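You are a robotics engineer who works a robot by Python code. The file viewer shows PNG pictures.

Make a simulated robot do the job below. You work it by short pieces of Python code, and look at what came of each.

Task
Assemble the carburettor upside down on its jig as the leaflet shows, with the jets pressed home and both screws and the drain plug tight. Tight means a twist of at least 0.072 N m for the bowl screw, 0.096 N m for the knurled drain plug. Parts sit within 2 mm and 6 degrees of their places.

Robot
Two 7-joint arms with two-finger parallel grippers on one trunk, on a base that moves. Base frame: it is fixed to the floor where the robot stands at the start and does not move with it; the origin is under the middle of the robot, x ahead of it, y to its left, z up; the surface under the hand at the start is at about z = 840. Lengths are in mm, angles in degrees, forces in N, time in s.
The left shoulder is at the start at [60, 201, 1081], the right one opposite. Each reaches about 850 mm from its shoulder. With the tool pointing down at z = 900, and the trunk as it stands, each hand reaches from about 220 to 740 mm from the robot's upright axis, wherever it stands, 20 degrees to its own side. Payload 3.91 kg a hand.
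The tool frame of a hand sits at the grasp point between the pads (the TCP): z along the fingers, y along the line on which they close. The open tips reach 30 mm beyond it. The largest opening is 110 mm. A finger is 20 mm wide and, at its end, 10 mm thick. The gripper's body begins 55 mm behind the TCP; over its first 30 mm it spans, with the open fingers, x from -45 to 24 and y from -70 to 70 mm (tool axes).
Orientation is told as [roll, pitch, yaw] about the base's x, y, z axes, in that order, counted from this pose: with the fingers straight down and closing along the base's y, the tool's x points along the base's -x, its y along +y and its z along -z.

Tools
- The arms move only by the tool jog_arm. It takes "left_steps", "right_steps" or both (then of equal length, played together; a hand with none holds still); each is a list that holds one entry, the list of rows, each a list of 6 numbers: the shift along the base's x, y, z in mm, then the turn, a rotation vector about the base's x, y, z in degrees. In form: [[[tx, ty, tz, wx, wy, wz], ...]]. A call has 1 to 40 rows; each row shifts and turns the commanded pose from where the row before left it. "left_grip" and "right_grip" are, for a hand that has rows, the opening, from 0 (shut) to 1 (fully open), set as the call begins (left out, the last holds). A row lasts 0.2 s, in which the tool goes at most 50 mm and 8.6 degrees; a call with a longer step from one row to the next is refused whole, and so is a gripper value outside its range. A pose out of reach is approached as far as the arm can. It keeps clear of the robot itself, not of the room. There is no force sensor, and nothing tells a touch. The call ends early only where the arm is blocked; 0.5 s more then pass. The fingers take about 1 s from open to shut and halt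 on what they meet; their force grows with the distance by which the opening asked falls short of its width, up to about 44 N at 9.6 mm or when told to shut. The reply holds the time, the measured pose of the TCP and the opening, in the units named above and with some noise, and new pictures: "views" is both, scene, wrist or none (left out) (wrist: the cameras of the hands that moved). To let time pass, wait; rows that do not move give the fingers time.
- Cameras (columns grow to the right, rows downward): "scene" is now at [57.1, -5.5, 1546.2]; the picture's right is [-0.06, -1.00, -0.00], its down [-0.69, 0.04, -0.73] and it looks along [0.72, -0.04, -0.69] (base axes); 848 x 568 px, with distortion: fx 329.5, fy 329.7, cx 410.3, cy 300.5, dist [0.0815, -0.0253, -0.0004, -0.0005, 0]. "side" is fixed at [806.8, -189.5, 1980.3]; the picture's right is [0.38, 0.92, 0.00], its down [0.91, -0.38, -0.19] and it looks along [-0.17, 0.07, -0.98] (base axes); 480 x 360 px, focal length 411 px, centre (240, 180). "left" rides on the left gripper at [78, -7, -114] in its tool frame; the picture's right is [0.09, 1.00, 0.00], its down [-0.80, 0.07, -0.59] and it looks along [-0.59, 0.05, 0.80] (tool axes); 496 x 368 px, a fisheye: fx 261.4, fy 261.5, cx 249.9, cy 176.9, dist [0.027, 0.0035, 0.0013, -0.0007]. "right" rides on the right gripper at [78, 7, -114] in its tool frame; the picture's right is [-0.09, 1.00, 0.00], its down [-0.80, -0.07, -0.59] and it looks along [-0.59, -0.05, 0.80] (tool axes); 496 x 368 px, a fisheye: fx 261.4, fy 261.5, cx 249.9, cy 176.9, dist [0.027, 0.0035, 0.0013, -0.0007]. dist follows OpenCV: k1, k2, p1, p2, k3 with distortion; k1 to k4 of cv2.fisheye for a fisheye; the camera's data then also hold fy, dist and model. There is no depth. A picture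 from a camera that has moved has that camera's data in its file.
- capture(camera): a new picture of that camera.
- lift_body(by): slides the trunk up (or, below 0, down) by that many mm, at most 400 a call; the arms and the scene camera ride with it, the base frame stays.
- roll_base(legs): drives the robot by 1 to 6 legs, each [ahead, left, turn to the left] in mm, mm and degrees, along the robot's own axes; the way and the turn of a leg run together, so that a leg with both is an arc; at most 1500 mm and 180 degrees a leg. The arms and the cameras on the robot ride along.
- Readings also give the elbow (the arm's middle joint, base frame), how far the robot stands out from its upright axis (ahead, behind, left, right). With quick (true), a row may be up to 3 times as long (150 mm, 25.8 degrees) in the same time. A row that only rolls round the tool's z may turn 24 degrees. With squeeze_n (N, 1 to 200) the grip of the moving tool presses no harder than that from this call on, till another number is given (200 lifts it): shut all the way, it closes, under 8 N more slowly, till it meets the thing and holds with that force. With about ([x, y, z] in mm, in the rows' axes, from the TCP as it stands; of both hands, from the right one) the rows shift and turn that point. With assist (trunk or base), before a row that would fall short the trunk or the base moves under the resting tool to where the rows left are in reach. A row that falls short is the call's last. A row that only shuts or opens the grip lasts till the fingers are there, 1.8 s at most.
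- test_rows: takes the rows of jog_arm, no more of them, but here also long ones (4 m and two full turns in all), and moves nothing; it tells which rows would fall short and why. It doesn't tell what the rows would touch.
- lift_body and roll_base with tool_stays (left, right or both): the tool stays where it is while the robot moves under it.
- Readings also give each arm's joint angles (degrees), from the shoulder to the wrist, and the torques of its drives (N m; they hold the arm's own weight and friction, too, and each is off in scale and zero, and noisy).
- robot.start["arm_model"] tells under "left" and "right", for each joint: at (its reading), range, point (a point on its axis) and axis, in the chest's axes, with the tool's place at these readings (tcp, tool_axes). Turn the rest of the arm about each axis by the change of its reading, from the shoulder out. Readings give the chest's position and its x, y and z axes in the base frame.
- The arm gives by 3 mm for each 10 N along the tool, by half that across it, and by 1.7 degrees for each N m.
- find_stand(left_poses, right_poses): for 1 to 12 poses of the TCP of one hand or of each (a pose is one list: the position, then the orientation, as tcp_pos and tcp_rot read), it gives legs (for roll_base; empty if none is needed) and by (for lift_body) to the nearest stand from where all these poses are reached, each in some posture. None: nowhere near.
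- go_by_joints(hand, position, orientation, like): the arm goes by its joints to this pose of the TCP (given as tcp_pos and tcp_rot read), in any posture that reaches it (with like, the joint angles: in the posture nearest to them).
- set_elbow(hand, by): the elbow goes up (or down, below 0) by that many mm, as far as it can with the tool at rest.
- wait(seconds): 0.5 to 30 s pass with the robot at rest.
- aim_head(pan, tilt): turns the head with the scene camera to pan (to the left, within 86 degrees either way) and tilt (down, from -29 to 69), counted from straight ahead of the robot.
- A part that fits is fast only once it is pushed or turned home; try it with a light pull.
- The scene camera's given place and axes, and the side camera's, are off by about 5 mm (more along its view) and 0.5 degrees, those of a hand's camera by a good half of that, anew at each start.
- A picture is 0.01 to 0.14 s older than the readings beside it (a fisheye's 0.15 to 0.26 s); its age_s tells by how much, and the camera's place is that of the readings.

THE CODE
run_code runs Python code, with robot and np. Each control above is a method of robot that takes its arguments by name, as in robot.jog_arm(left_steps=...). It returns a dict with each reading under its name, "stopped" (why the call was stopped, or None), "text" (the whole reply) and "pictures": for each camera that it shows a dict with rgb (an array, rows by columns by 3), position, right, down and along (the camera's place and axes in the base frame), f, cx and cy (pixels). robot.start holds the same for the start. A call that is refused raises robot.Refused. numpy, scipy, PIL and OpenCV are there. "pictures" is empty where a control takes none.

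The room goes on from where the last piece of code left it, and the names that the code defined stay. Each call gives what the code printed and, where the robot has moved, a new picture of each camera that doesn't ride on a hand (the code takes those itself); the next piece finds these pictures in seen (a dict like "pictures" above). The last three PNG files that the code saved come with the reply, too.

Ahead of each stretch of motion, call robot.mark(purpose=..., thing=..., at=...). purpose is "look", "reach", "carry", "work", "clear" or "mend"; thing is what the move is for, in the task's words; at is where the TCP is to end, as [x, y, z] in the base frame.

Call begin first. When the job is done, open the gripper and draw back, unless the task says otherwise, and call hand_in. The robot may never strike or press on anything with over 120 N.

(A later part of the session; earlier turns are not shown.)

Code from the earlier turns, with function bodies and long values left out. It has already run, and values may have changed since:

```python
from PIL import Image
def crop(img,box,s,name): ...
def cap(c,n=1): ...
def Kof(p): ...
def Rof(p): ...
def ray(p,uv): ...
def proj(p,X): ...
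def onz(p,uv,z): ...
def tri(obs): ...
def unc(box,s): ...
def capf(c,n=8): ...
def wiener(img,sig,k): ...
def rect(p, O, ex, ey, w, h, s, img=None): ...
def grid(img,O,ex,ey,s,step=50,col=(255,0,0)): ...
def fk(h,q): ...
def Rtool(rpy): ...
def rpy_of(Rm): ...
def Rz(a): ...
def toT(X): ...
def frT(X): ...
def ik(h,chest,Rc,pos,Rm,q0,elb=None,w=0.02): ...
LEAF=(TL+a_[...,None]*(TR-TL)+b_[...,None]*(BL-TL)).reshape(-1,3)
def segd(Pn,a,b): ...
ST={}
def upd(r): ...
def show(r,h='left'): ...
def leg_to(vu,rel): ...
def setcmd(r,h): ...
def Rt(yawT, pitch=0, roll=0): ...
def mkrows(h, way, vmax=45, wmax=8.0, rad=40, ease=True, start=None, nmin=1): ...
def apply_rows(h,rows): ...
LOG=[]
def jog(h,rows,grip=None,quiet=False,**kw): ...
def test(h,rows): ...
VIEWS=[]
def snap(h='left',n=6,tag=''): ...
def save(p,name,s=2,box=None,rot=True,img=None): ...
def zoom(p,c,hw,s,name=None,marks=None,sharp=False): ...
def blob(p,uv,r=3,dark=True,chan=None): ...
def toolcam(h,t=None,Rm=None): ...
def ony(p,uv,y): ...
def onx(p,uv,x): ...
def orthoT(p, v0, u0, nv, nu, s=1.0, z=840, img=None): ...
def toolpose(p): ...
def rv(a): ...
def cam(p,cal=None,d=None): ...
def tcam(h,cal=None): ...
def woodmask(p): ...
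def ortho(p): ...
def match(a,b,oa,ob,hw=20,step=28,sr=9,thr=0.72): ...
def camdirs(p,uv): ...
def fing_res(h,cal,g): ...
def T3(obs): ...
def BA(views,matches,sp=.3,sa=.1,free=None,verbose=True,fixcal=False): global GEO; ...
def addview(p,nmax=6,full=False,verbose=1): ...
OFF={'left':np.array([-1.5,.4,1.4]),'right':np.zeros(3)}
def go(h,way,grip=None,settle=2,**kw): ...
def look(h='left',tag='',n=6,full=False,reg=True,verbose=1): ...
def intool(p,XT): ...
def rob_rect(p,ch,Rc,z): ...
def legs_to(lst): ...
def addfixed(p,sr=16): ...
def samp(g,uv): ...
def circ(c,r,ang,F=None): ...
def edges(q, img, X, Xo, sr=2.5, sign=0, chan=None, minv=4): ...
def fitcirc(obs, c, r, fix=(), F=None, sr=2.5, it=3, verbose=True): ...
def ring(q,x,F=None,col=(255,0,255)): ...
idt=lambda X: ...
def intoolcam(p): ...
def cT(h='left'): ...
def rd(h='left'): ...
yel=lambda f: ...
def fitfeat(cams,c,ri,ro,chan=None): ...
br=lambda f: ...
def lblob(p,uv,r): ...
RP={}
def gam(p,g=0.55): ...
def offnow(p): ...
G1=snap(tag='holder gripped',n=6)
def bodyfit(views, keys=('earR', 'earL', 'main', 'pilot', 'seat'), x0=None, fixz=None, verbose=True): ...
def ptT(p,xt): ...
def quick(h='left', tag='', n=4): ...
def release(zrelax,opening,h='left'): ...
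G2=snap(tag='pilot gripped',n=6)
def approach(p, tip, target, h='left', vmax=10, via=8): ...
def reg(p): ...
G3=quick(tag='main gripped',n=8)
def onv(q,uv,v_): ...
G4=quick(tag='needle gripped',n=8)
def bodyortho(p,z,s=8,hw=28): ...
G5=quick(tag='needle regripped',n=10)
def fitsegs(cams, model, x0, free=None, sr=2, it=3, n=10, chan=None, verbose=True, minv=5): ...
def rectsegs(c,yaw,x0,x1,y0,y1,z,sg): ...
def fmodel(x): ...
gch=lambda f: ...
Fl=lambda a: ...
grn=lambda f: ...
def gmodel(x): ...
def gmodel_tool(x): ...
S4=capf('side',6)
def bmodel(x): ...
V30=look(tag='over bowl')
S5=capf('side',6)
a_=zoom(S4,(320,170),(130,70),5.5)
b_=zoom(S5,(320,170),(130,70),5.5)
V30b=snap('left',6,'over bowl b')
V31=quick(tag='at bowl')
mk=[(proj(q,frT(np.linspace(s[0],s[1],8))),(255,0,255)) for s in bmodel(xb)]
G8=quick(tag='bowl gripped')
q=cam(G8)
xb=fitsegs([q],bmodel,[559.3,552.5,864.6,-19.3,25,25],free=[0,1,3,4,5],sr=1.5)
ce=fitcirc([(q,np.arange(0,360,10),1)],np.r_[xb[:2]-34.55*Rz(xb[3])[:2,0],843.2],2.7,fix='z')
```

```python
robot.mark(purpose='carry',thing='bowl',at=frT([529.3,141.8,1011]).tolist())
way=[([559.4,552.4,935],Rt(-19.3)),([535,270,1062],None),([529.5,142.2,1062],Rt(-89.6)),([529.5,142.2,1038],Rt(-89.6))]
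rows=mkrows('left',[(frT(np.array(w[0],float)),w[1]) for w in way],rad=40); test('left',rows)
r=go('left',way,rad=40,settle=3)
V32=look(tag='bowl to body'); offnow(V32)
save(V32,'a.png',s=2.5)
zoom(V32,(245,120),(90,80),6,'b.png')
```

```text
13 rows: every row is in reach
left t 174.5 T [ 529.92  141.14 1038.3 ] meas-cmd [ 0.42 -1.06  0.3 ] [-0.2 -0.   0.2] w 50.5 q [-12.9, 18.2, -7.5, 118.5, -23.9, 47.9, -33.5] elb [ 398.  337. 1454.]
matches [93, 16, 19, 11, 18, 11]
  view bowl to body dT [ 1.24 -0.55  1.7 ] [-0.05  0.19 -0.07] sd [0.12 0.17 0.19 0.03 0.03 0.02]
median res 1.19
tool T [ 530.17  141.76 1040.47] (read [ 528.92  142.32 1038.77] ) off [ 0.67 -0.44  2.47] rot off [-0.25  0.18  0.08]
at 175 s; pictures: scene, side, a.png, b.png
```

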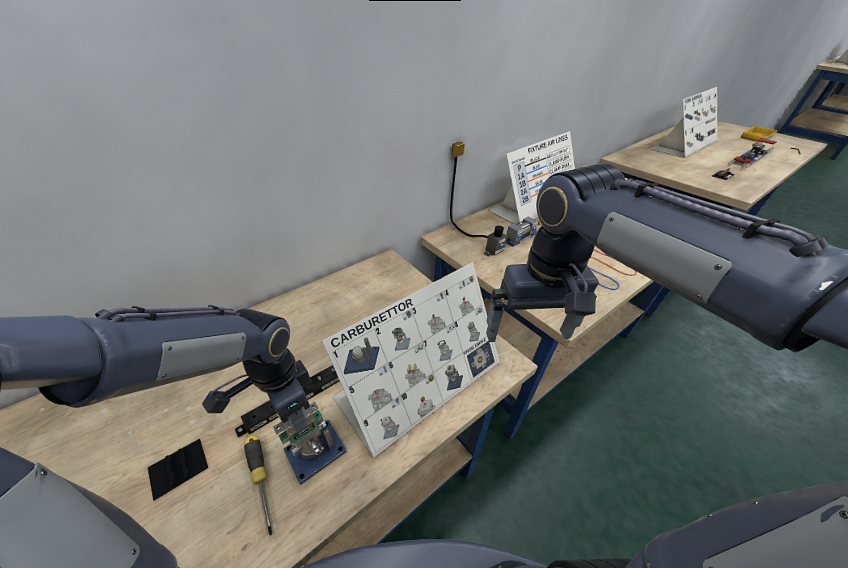

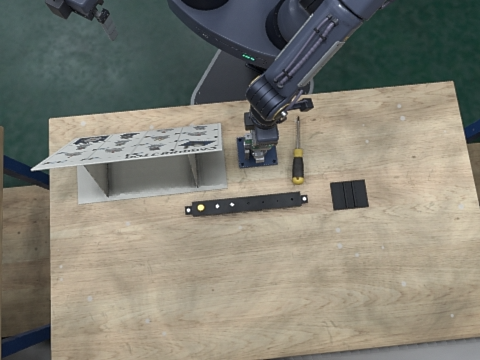

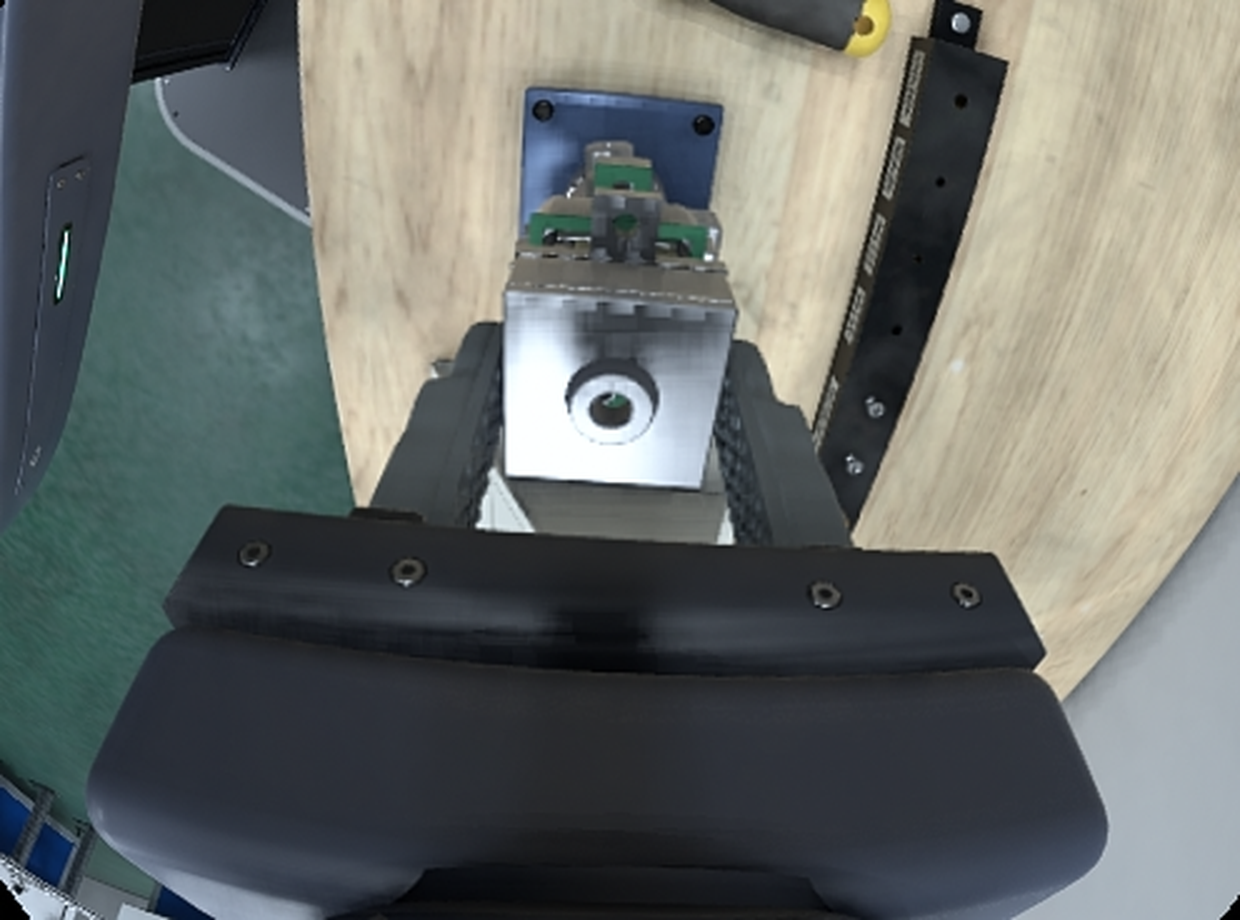

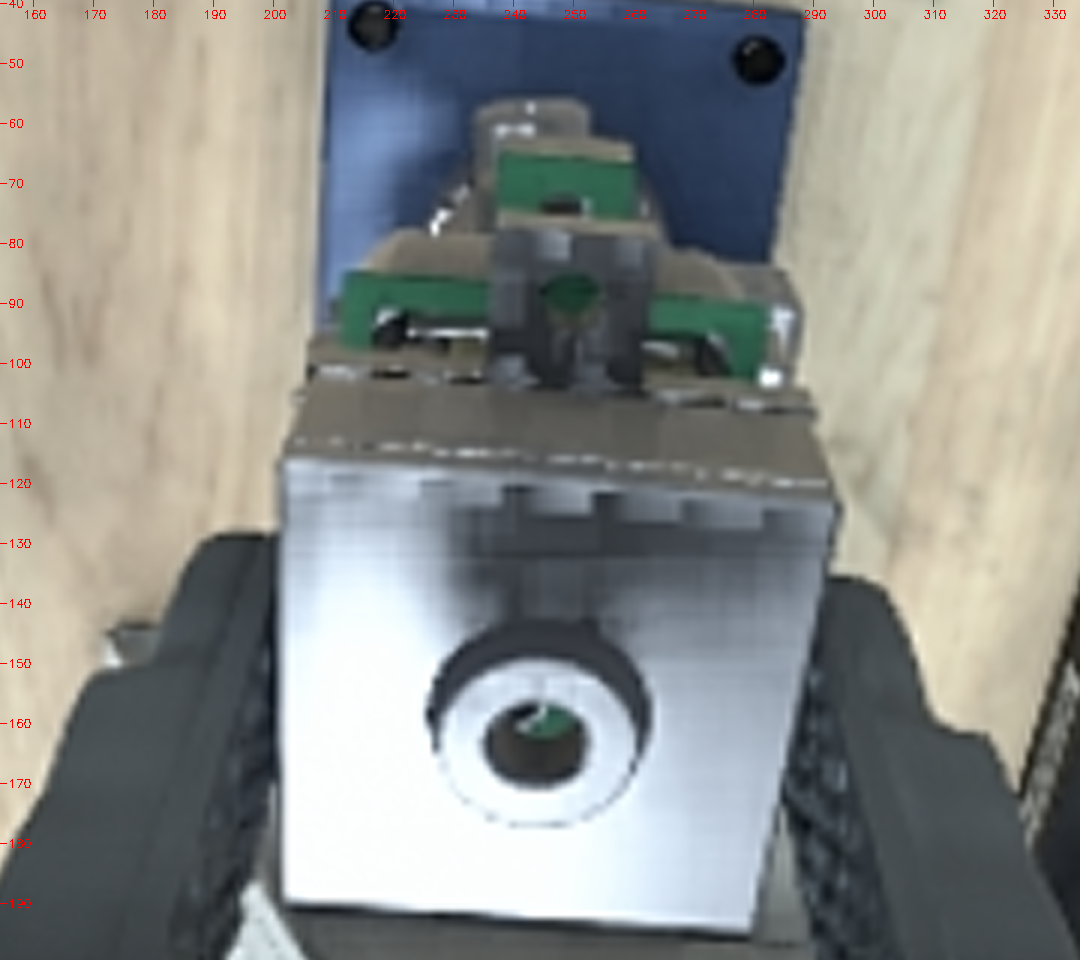

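```python
q=cam(V32)
for nm,uv in [('earA',(237.3,64.3)),('earB',(260.2,66.3)),('flA',(212,84.3)),('flB',(282.5,90.3))]: print(nm,toT(onz(q,uv,967.9)))
o=OFF['left'].copy()
tg=np.array([529.2,141.8,1018.5])-[o[0]*.8,o[1],2.0]
r=go('left',[(tg,Rt(-89.65))],vmax=10,ease=False,settle=3)
Q=quick(); q=cam(Q)
def gasket_marks(q):
    segs=rectsegs([529.3,141.0],0.4,-26,26,-26,26,967.9,0)+rectsegs([529.3,141.0],0.4,-8,8,26,42,967.9,0)
    return [(proj(q,frT(np.linspace(s[0],s[1],8))),(255,0,255)) for s in segs]
zoom(Q,(248,100),(55,40),10,'a.png')
zoom(Q,(248,100),(55,40),10,'b.png',marks=gasket_marks(q))
print(ptT(Q,[33.77,0.18,37.82]),ptT(Q,[-.8,0.1,43.1]))
```

```text
earA [520.55 182.76 967.9 ]
earB [536.63 182.86 967.9 ]
flA [503.45 166.54 967.9 ]
flB [554.88 166.84 967.9 ]
left t 175.8 T [ 528.5   141.02 1016.5 ] meas-cmd [-0.17 -1.22 -0.  ] [-0.2  -0.    0.25] w 50.5 q [-12.2, 21.1, -8.1, 119.9, -25.1, 43.5, -32.6] elb [ 413.  321. 1450.]
  tool T [ 529.78  142.31 1017.37] off [1.12 0.08 0.87] rot off [-0.19  0.16  0.14] n 176 torq [-3.88, -8.44, 2.19, -4.32, 0.07, 0.09, -0.09]
[529.57 175.96 979.43] [529.77 141.37 974.27]
at 176 s; pictures: scene, side, a.png, b.png
```

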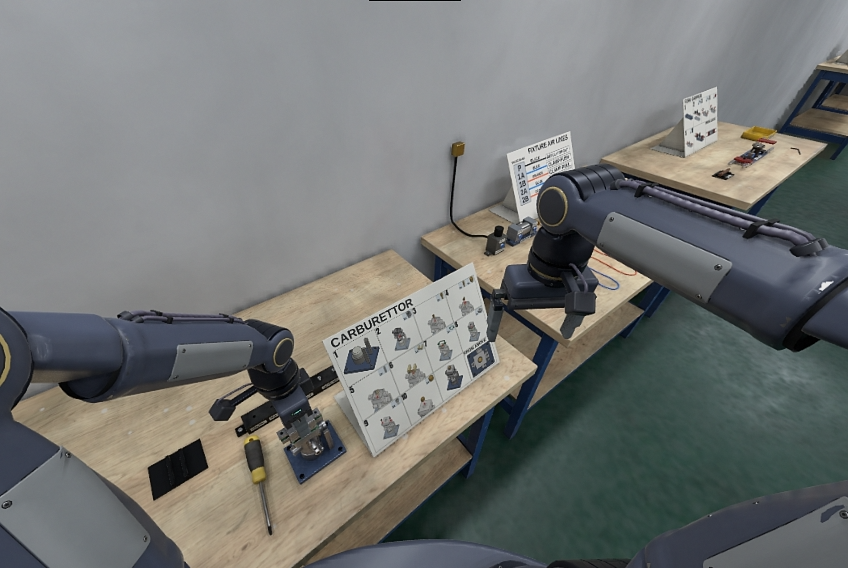

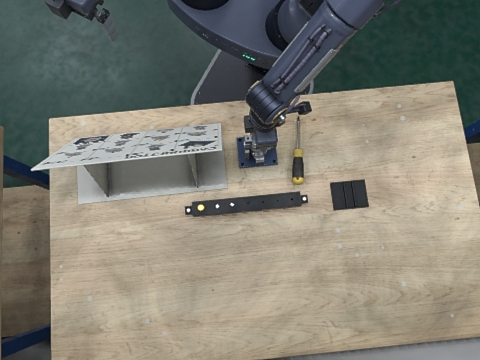

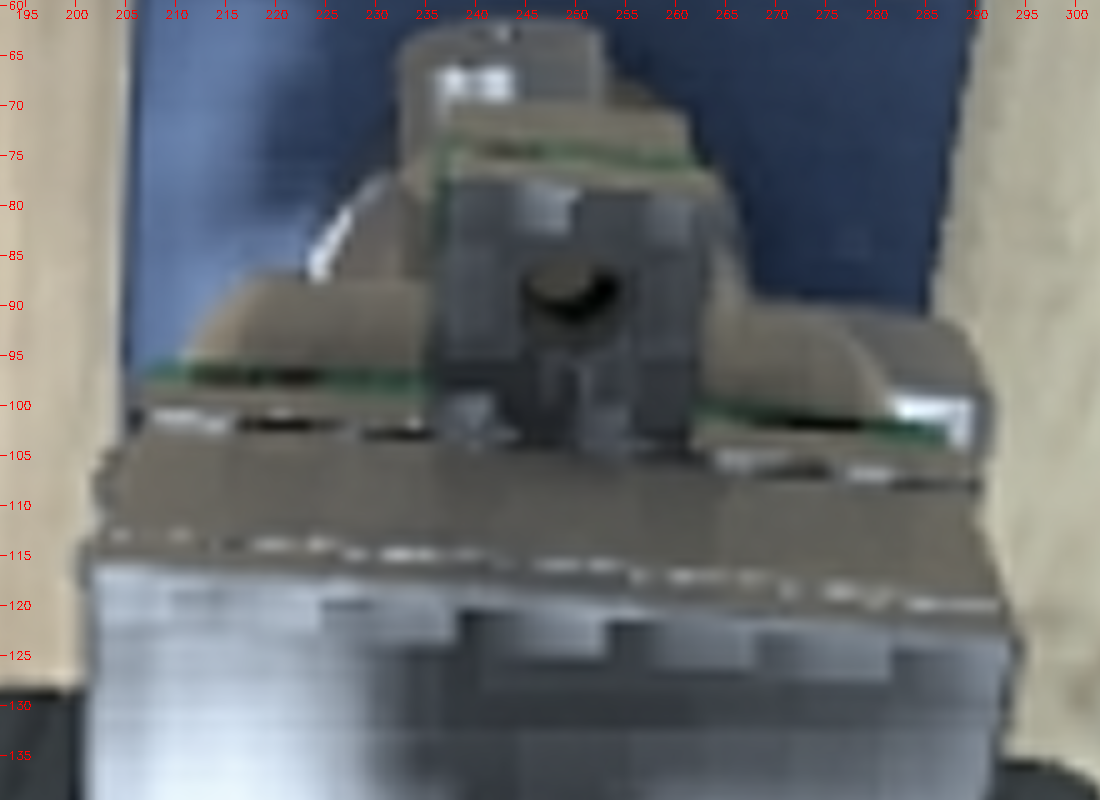

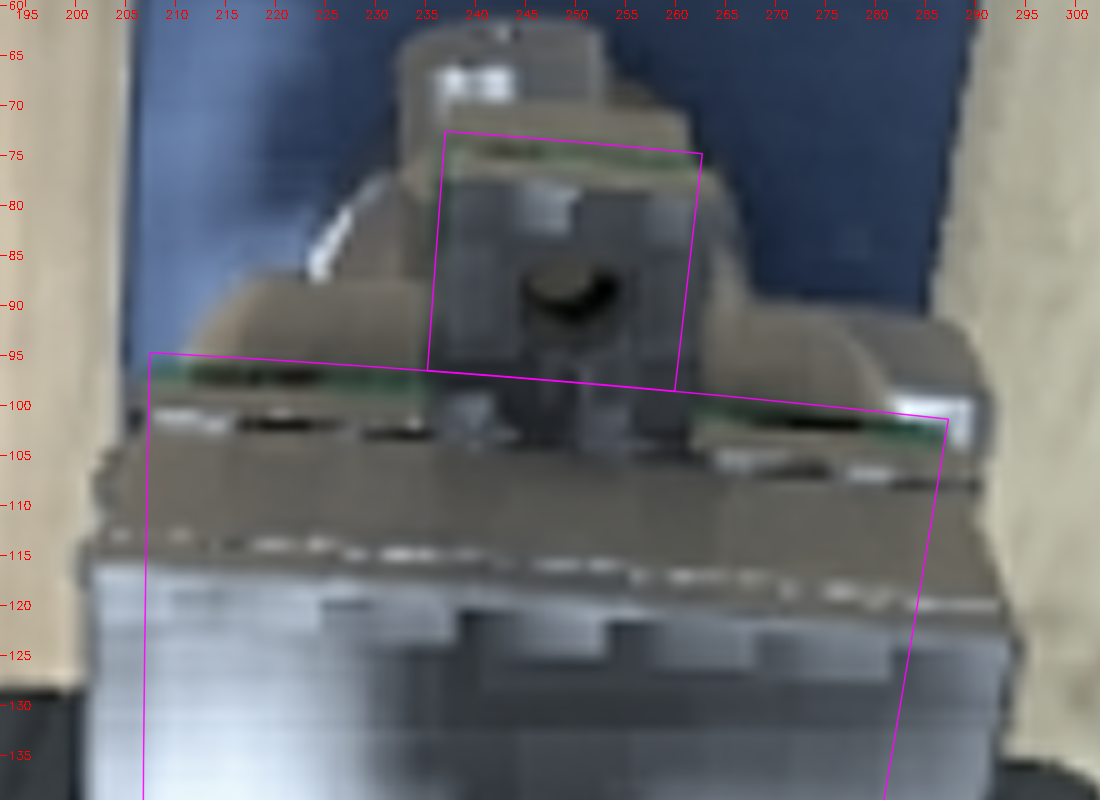

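```python
c=cT()
r=go('left',[(c+[-0.7,-0.55,-1.0],None),(c+[-0.7,-0.55,-8.0],None)],vmax=3,rad=0.5,ease=False,settle=3)
Q=quick(); q=cam(Q)
zoom(Q,(248,100),(55,40),10,'a.png')
zoom(Q,(248,100),(55,40),10,'b.png',marks=gasket_marks(q))
print(ptT(Q,[33.77,0.18,37.82]),ptT(Q,[-.8,0.1,43.1]))
```

```text
left t 177.1 T [ 526.56  140.84 1011.4 ] meas-cmd [-1.4  -0.84  2.9 ] [-0.3  -0.    0.25] w 50.5 q [-12.0, 21.9, -8.3, 120.2, -25.3, 42.2, -32.4] elb [ 414.  320. 1451.]
  tool T [ 528.79  141.86 1011.91] off [0.82 0.17 3.41] rot off [-0.36  0.13  0.17] n 169 torq [-2.88, -5.76, 1.55, -2.64, -0.01, -0.17, -0.1]
[528.58 175.39 973.88] [528.8  140.79 968.82]
at 177 s; pictures: scene, side, a.png, b.png
```

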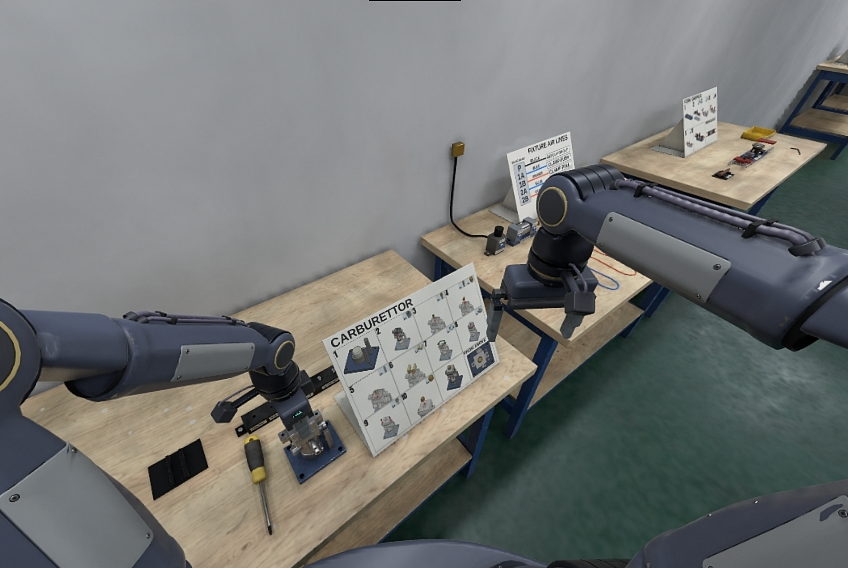

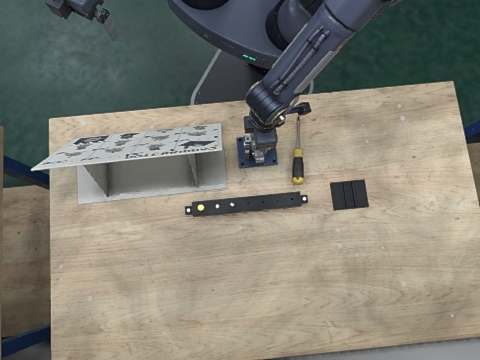

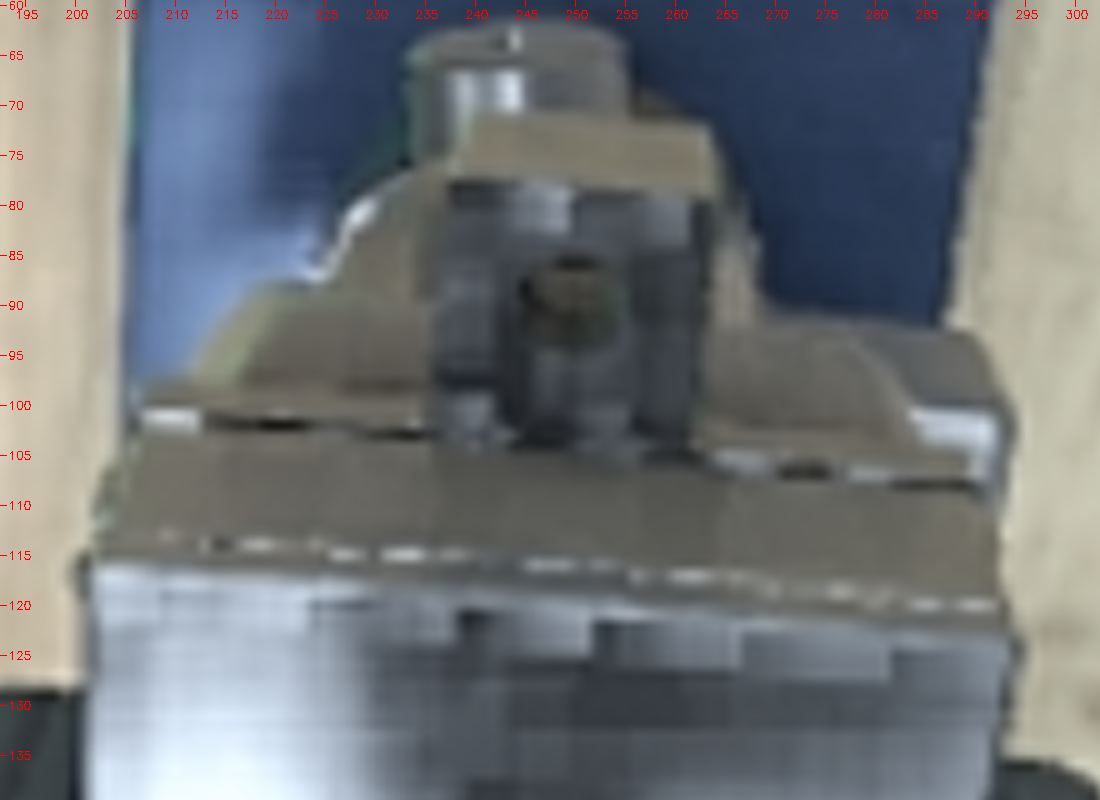

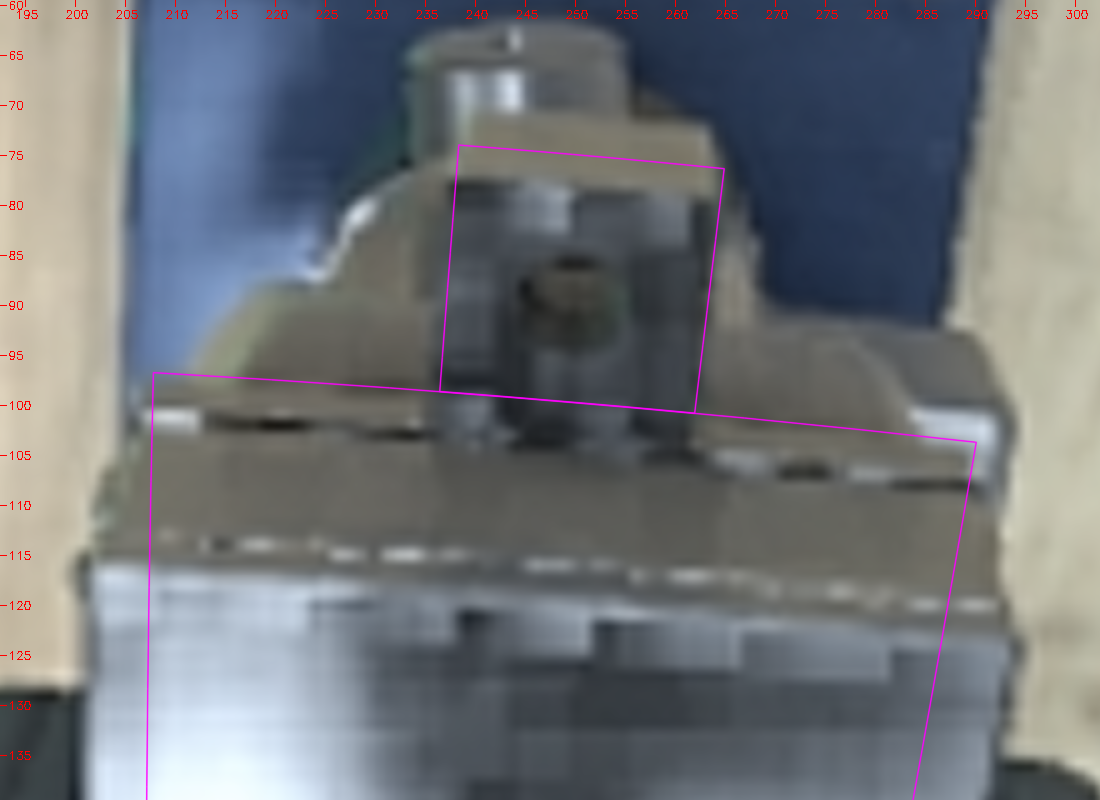

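```python
C6=capf('scene',8)
zoom(C6,(302,432),(35,28),14,'a.png')
ims=[]
SV=[V32,VIEWS[52],VIEWS[54],VIEWS[23]]
for p in SV:
    q=cam(p); c_=proj(q,frT([678.9,31,867]))[0]; print(toT(q['position']).round(0),c_)
    ims.append(zoom(gam(p,.7),c_,(38,24),10))
Image.fromarray(np.vstack([np.hstack(ims[:2]),np.hstack(ims[2:])])).save('b.png')
print(RP)
```

```text
[ 525.  222. 1153.] [344.96 173.51]
[ 592.   91. 1032.] [155.61 132.55]
[ 593.   90. 1013.] [148.38 144.22]
[ 600.  131. 1032.] [104.43 121.19]
{'holder': array([678.69, 215.51, 872.52]), 'main': array([678.92, 175.43, 871.11]), 'pilot': array([678.7 , 135.71, 875.35]), 'valve': array([679.01,  95.64, 876.94]), 'screwA': array([678.81,  50.95, 869.32]), 'screwB': array([678.83,  10.74, 869.35]), 'plug': array([679.01, -34.25, 874.1 ])}
at 177 s; pictures: a.png, b.png
```

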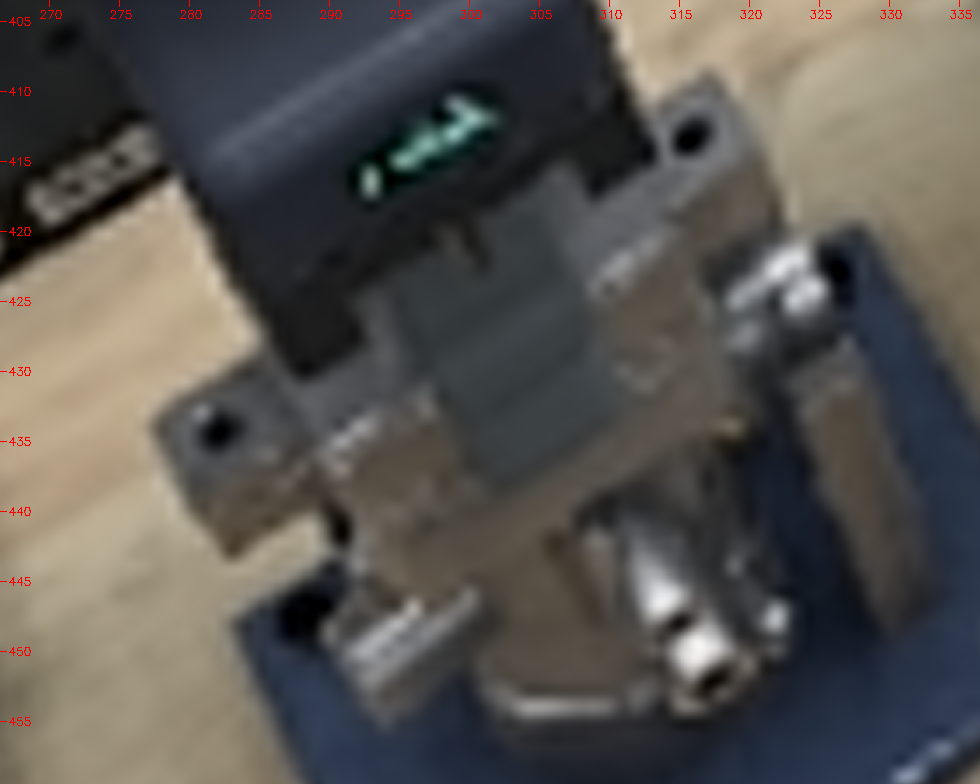

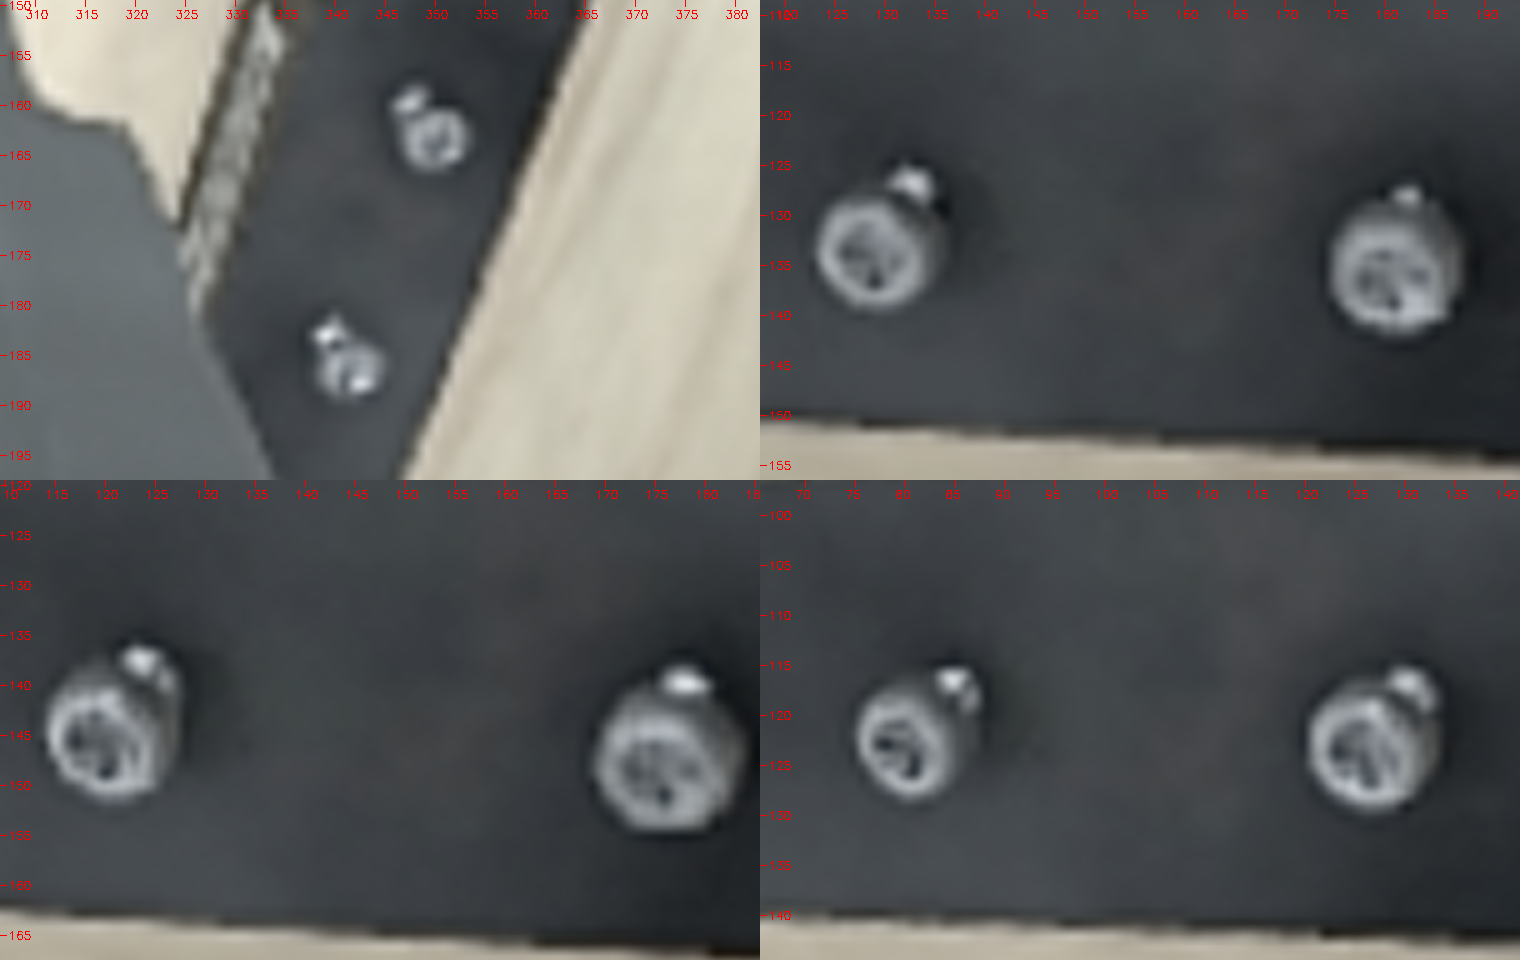

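```python
SA=[(V32,(349.7,163.3)),(VIEWS[52],(180.0,136.5)),(VIEWS[54],(175.3,149.3)),(VIEWS[23],(125.3,124.2))]
SB=[(V32,(341.7,186.5)),(VIEWS[52],(128.3,134)),(VIEWS[54],(119.3,146)),(VIEWS[23],(80,123.3))]
print(T3(SA),T3(SB))
q=cam(VIEWS[54]); mk=[]
for u_ in (51,10.8):
    mk+=[ring(q,[678.9,u_,869.8,4.0]),ring(q,[678.9,u_,866.3,4.6],col=(0,255,0)),ring(q,[678.9,u_,862.6,2.6],col=(0,255,255))]
zoom(gam(VIEWS[54],.7),(148,145),(40,15),19,'a.png',marks=mk)
ch=np.array(ST['chest position']); Rc=np.array(ST['chest axes']).T
q0=np.array(ST['left_joint angles'])
t,Rq,pts,_=fk('left',q0); print(toT(pts@Rc.T+ch).round(0),toT(Rc@t+ch))
LT=toT(LEAF); print(LT.min(0),LT.max(0))
def clear(posT,R,q0,h='left'):
    qq,e,pts=ik(h,ch,Rc,frT(np.array(posT,float)),R,q0)
    return qq,e,[float(np.min(segd(LEAF,pts[a],pts[b]))) for a,b in((1,3),(3,5))]+[float(np.min(segd(LEAF,pts[5],frT(np.array(posT,float)))))],toT(pts[3]).round(0),toT(pts[5]).round(0)
qq=q0
for P_ in [(679,140,1000),(679,51,930),(679,51,896),(679,10,896),(679,-34,930),(679,-34,897)]:
    o=clear(P_,Rt(-90),qq); qq=o[0]; print(P_,o)
print([ (toT(l[1][0]).round(0).tolist(),l[4]) for l in LOG if abs(toT(l[1][0])[0]-679)<10 and toT(l[1][0])[1]<110][:3])
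```

```text
(array([678.95,  50.56, 870.9 ]), array([ 0.32,  0.23,  0.22, -0.11, -0.24, -0.46,  0.23, -0.2 ])) (array([679.12,  10.75, 870.78]), array([-0.08, -0.05,  0.2 ,  0.14, -0.25, -0.03, -0.03,  0.08]))
[[ 234.  273.  992.]
 [ 264.  319. 1143.]
 [ 309.  319. 1234.]
 [ 413.  321. 1447.]
 [ 449.  264. 1373.]
 [ 527.  144. 1217.]
 [ 527.  143. 1147.]] [ 527.67  142.23 1011.99]
[ 442.01 -378.58  842.  ] [ 594.3   39.8 1107. ]
(679, 140, 1000) (array([  2.47,  36.29,  -6.04,  90.96, -20.82,  52.19, -51.27]), np.float64(0.009124013167987836), [377.0947398329125, 168.2210281672693, 135.2658231306086], array([ 487.,  294., 1396.]), array([ 679.,  140., 1205.]))
(679, 51, 930) (array([ -3.07,  52.32,  -6.07,  81.14, -20.59,  48.37, -43.41]), np.float64(0.0026947387106476036), [304.1145900922632, 94.1372362333753, 91.59745843372632], array([ 519.,  220., 1342.]), array([ 679.,   51., 1135.]))
(679, 51, 896) (array([ -1.98,  56.27,  -6.51,  80.67, -21.06,  44.65, -43.12]), np.float64(0.0005717943282387047), [282.9407740678097, 82.12610236435113, 91.70788892073945], array([ 529.,  211., 1323.]), array([ 679.,   51., 1101.]))
(679, 10, 896) (array([ -5.  ,  60.41,  -5.86,  74.08, -20.22,  48.22, -40.8 ]), np.float64(0.002017092409313684), [258.2350872829522, 71.40527359771566, 90.58808631098866], array([ 527.,  186., 1309.]), array([ 679.,   10., 1101.]))
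(679, -34, 930) (array([ -8.92,  61.77,  -4.8 ,  66.16, -19.01,  56.03, -38.98]), np.float64(0.003004083264496936), [251.1991996890778, 86.34557823082702, 89.90832211359101], array([ 516.,  167., 1309.]), array([ 679.,  -34., 1135.]))
(679, -34, 897) (array([ -7.89,  65.27,  -5.11,  65.68, -19.34,  52.81, -38.84]), np.float64(0.0004446839612201587), [230.19295502655103, 67.77282568958388, 89.99597405177528], array([ 523.,  160., 1291.]), array([ 679.,  -34., 1102.]))
[([673.0, 96.0, 918.0], [-11.7, 51.1, -25.6, 89.1, -0.6, 40.7, 29.1]), ([674.0, 96.0, 900.0], [-10.5, 53.3, -25.0, 88.8, -0.3, 38.6, 28.8]), ([674.0, 95.0, 900.0], [-10.6, 53.4, -25.0, 88.7, -0.3, 38.7, 28.9])]
at 177 s; pictures: a.png
```

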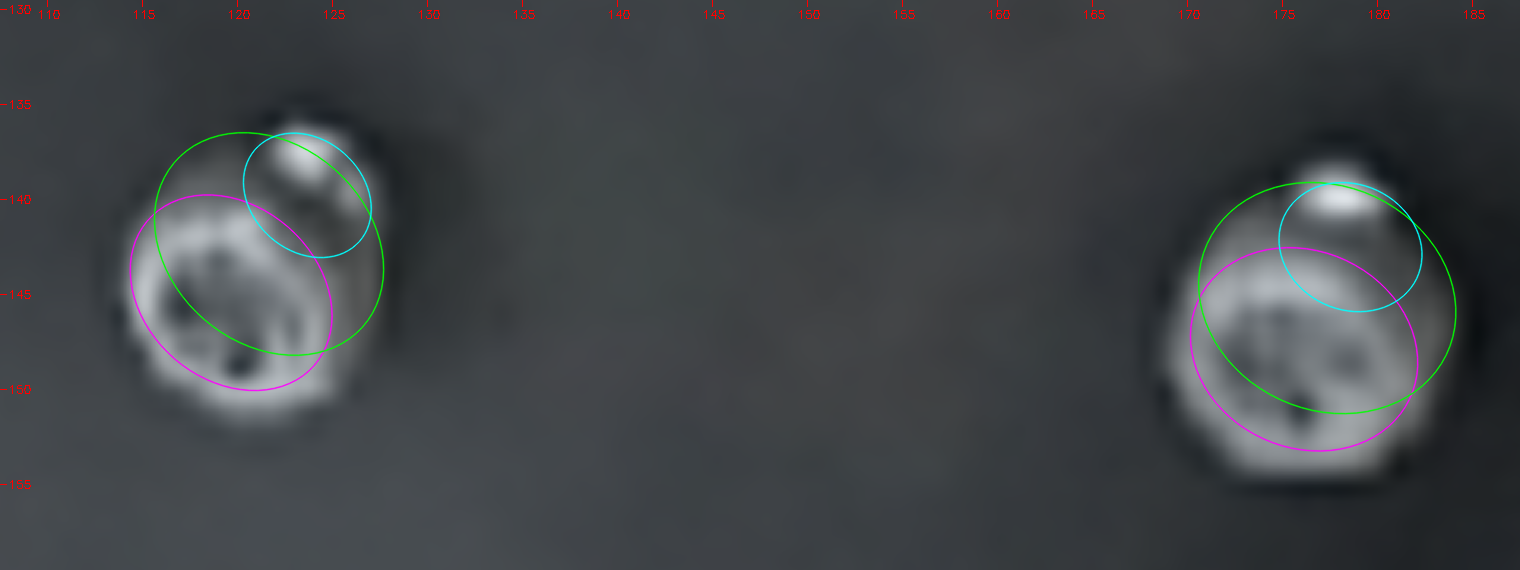

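```python
robot.mark(purpose='clear',thing='bowl',at=frT([528,141.7,1045]).tolist())
release(1010.3,61)
Qr=quick(); zoom(Qr,(248,120),(70,65),7,'b.png')
c=cT()
robot.mark(purpose='reach',thing='bowl screw',at=frT([679,54.3,896]).tolist())
r=go('left',[([c[0],c[1],1052],None),([620,145,1042],None),([678.3,135,960],Rt(-90))],rad=25,settle=0)
print(clear([679,54,896],Rt(-90),np.array(r['left_joint angles'])))
r=go('left',[([678.3,54.5,925],Rt(-90)),([678.3,54.5,912],Rt(-90))],rad=20,vmax=35,grip=22,settle=3)
V33=look(tag='over screwA'); offnow(V33)
save(gam(V33,.75),'a.png',s=2.5,img=np.clip(gam(V33,.75)['f32'],0,255).astype(np.uint8))
```

```text
tool T [ 528.68  141.79 1011.31] off [0.71 0.11 1.01] rot off [-0.3   0.17  0.18] n 169 torq [-3.89, -8.03, 2.13, -4.19, 0.06, 0.12, -0.09]
left t 180.1 T [677.94 136.14 959.1 ] meas-cmd [-0.36  1.14 -0.9 ] [-0.3 -0.   0.2] w 60.5 q [2.5, 40.5, -7.9, 92.3, -20.2, 46.1, -51.1] elb [ 501.  279. 1380.]
(array([ -2.54,  56.06,  -7.83,  81.11, -19.64,  44.16, -44.28]), np.float64(0.0028705593214960867), [283.88051276589323, 82.96563628017037, 92.12220148557809], array([ 527.,  210., 1325.]), array([ 679.,   54., 1101.]))
left t 181.8 T [678.45  53.85 913.2 ] meas-cmd [ 0.15 -0.65  1.2 ] [-0.3 -0.   0.2] w 21.9 q [-3.8, 53.6, -8.7, 82.3, -18.2, 45.1, -45.1] elb [ 518.  214. 1337.]
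matches [8, 6, 5, 5, 41, 4, 51]
  view over screwA dT [1.82 0.14 0.28] [-0.01  0.17  0.06] sd [0.08 0.08 0.11 0.04 0.04 0.02]
median res 0.75
tool T [678.42  54.19 912.86] (read [676.61  54.05 912.58] ) off [ 0.12 -0.31  0.86] rot off [-0.29  0.18  0.02]
at 182 s; pictures: scene, side, b.png, a.png
```

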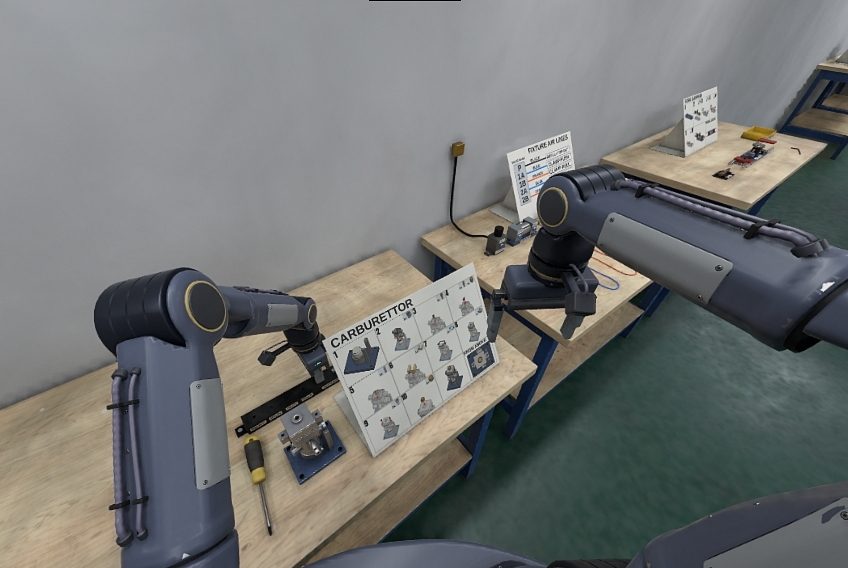

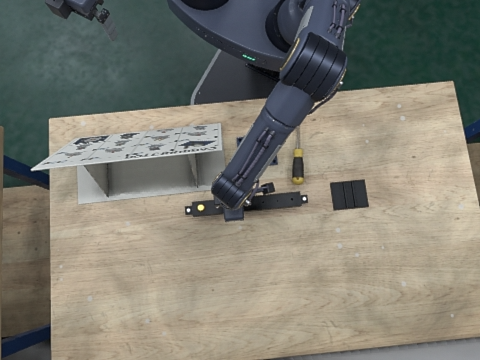

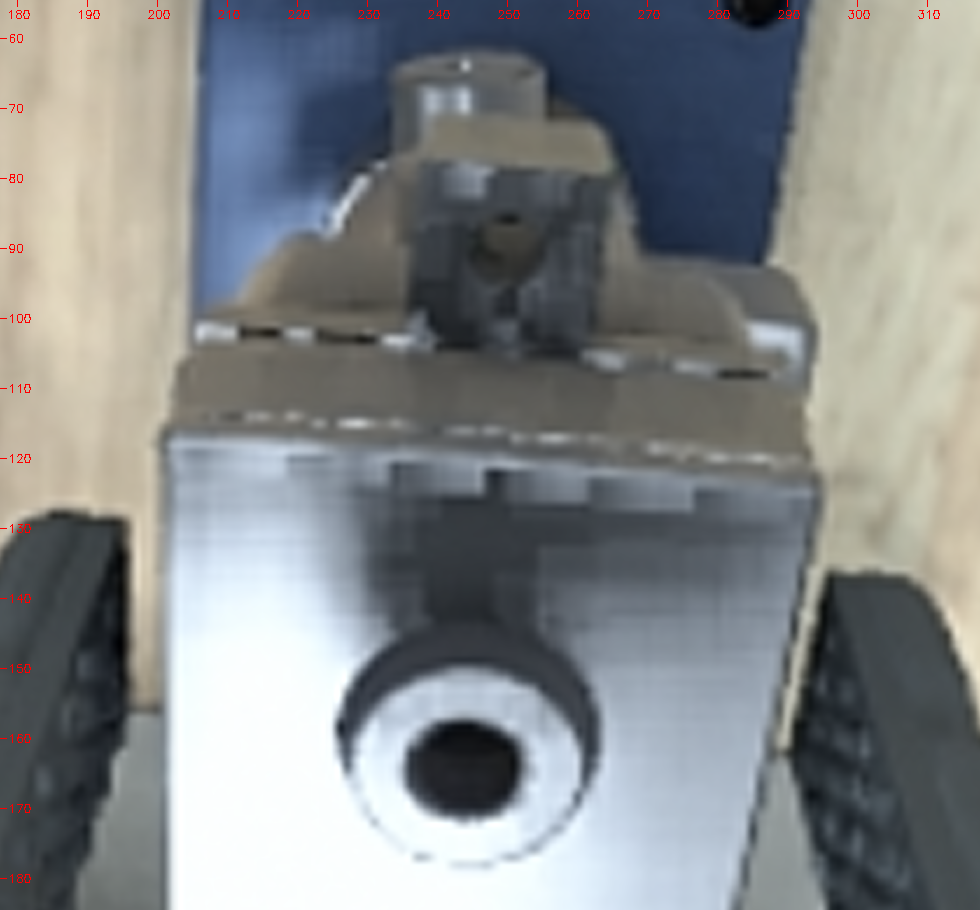

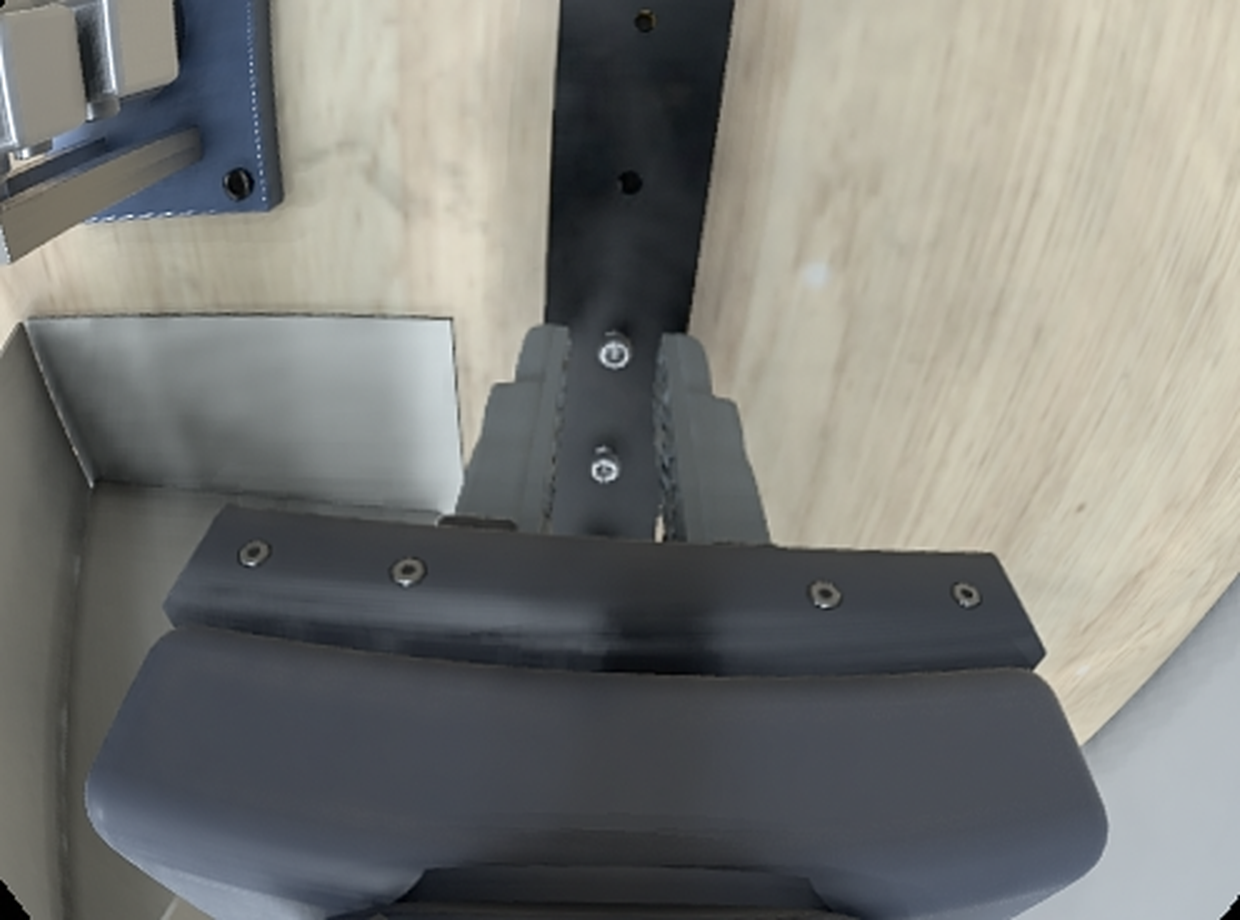

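```python
zoom(gam(V33,.8),(244,163),(24,34),14,'a.png')
cs=[cam(V33),cam(VIEWS[54]),cam(VIEWS[52])]
far=[np.arange(180,361,10),np.arange(-80,81,10),np.arange(-80,81,10)]
sa=fitcirc([(c_,a_,-1) for c_,a_ in zip(cs,far)],[678.9,50.7,870.6],4.6,sr=1.5)
sb=fitcirc([(c_,a_,-1) for c_,a_ in zip(cs,far)],[678.9,10.7,870.6],4.6,sr=1.5)
print(toT(onz(cs[0],(245.8,142),870.8)),toT(onz(cs[0],(241.8,188.2),870.8)))
print([(v_.get('tag'),toT(cam(v_)['T'][0]).round(1).tolist(),toT(v_['cmd'][0]).round(1).tolist(),v_['w']) for v_ in (G1,G2,G3,G4,G5)])
```

```text
circle [678.77  50.89 871.25   4.16] n [19, 17, 17] medres 0.22
circle [678.99  10.6  870.52   4.32] n [19, 17, 17] medres 0.22
[679.25  49.92 870.8 ] [679.46   9.92 870.8 ]
[('holder gripped', [678.9, 215.9, 895.7], [678.6, 216.4, 894.6], 9.3), ('pilot gripped', [682.0, 135.2, 896.0], [682.5, 136.0, 894.8], 5.6), ('main gripped', [677.7, 175.7, 895.4], [677.9, 175.8, 894.4], 7.8), ('needle gripped', [673.2, 95.1, 900.9], [673.6, 95.2, 899.5], 3.1), ('needle regripped', [673.4, 95.8, 905.3], [673.6, 96.0, 904.8], 3.0)]
at 182 s; pictures: a.png
```

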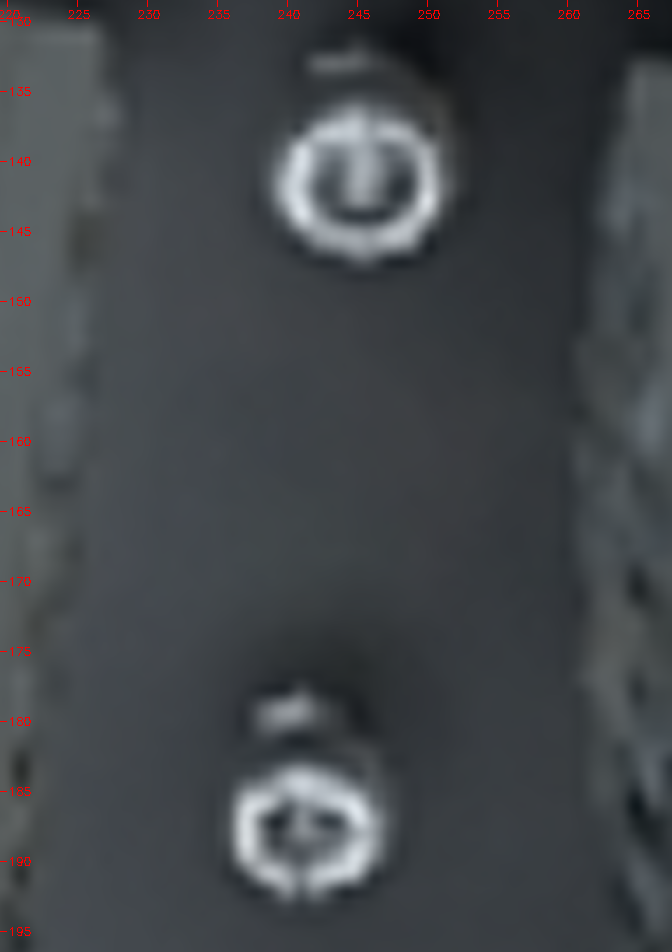

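```python
r=go('left',[([678.75,54.5,894.9],Rt(-90))],vmax=9,ease=False,settle=2)
Q=quick(); print(intool(Q,[678.9,50.7,870.8]))
ims=[zoom(gam(Q,.8),(244,150),(30,30),10)]
e_=intool(Q,[678.9,50.7,870.8])
if abs(e_[1])<0.9 and abs(e_[0]+3.5)<1.2:
    r=jog('left',np.zeros((1,6)),grip=0)
    G9=quick(tag='screwA gripped'); ims.append(zoom(gam(G9,.8),(244,150),(30,30),10)); print(intool(G9,[678.9,50.7,870.8]))
Image.fromarray(np.hstack(ims)).save('a.png')
```

```text
left t 182.7 T [678.46  54.17 896.2 ] meas-cmd [-0.29 -0.33  1.3 ] [-0.3 -0.   0.2] w 21.4 q [-3.0, 55.7, -8.8, 81.8, -18.4, 43.3, -45.1] elb [ 525.  209. 1328.]
  tool T [679.3   54.58 896.11] off [0.55 0.08 1.21] rot off [-0.28  0.22  0.04] n 62 torq [-5.95, -14.7, 1.73, -3.55, 0.03, 0.22, -0.12]
[-3.76 -0.31 25.33]
left t 183.5 T [678.4   54.36 896.5 ] meas-cmd [-0.35 -0.14  1.6 ] [-0.2 -0.   0.2] w 7.7 q [-3.1, 55.7, -8.8, 81.8, -18.5, 43.4, -45.0] elb [ 528.  210. 1328.]
  tool T [679.28  54.73 896.42] off [0.53 0.23 1.52] rot off [-0.19  0.06  0.05] n 62 torq [-5.82, -14.23, 2.17, -4.05, 0.16, 0.01, -0.12]
[-3.95 -0.35 25.63]
at 184 s; pictures: scene, side, a.png
```

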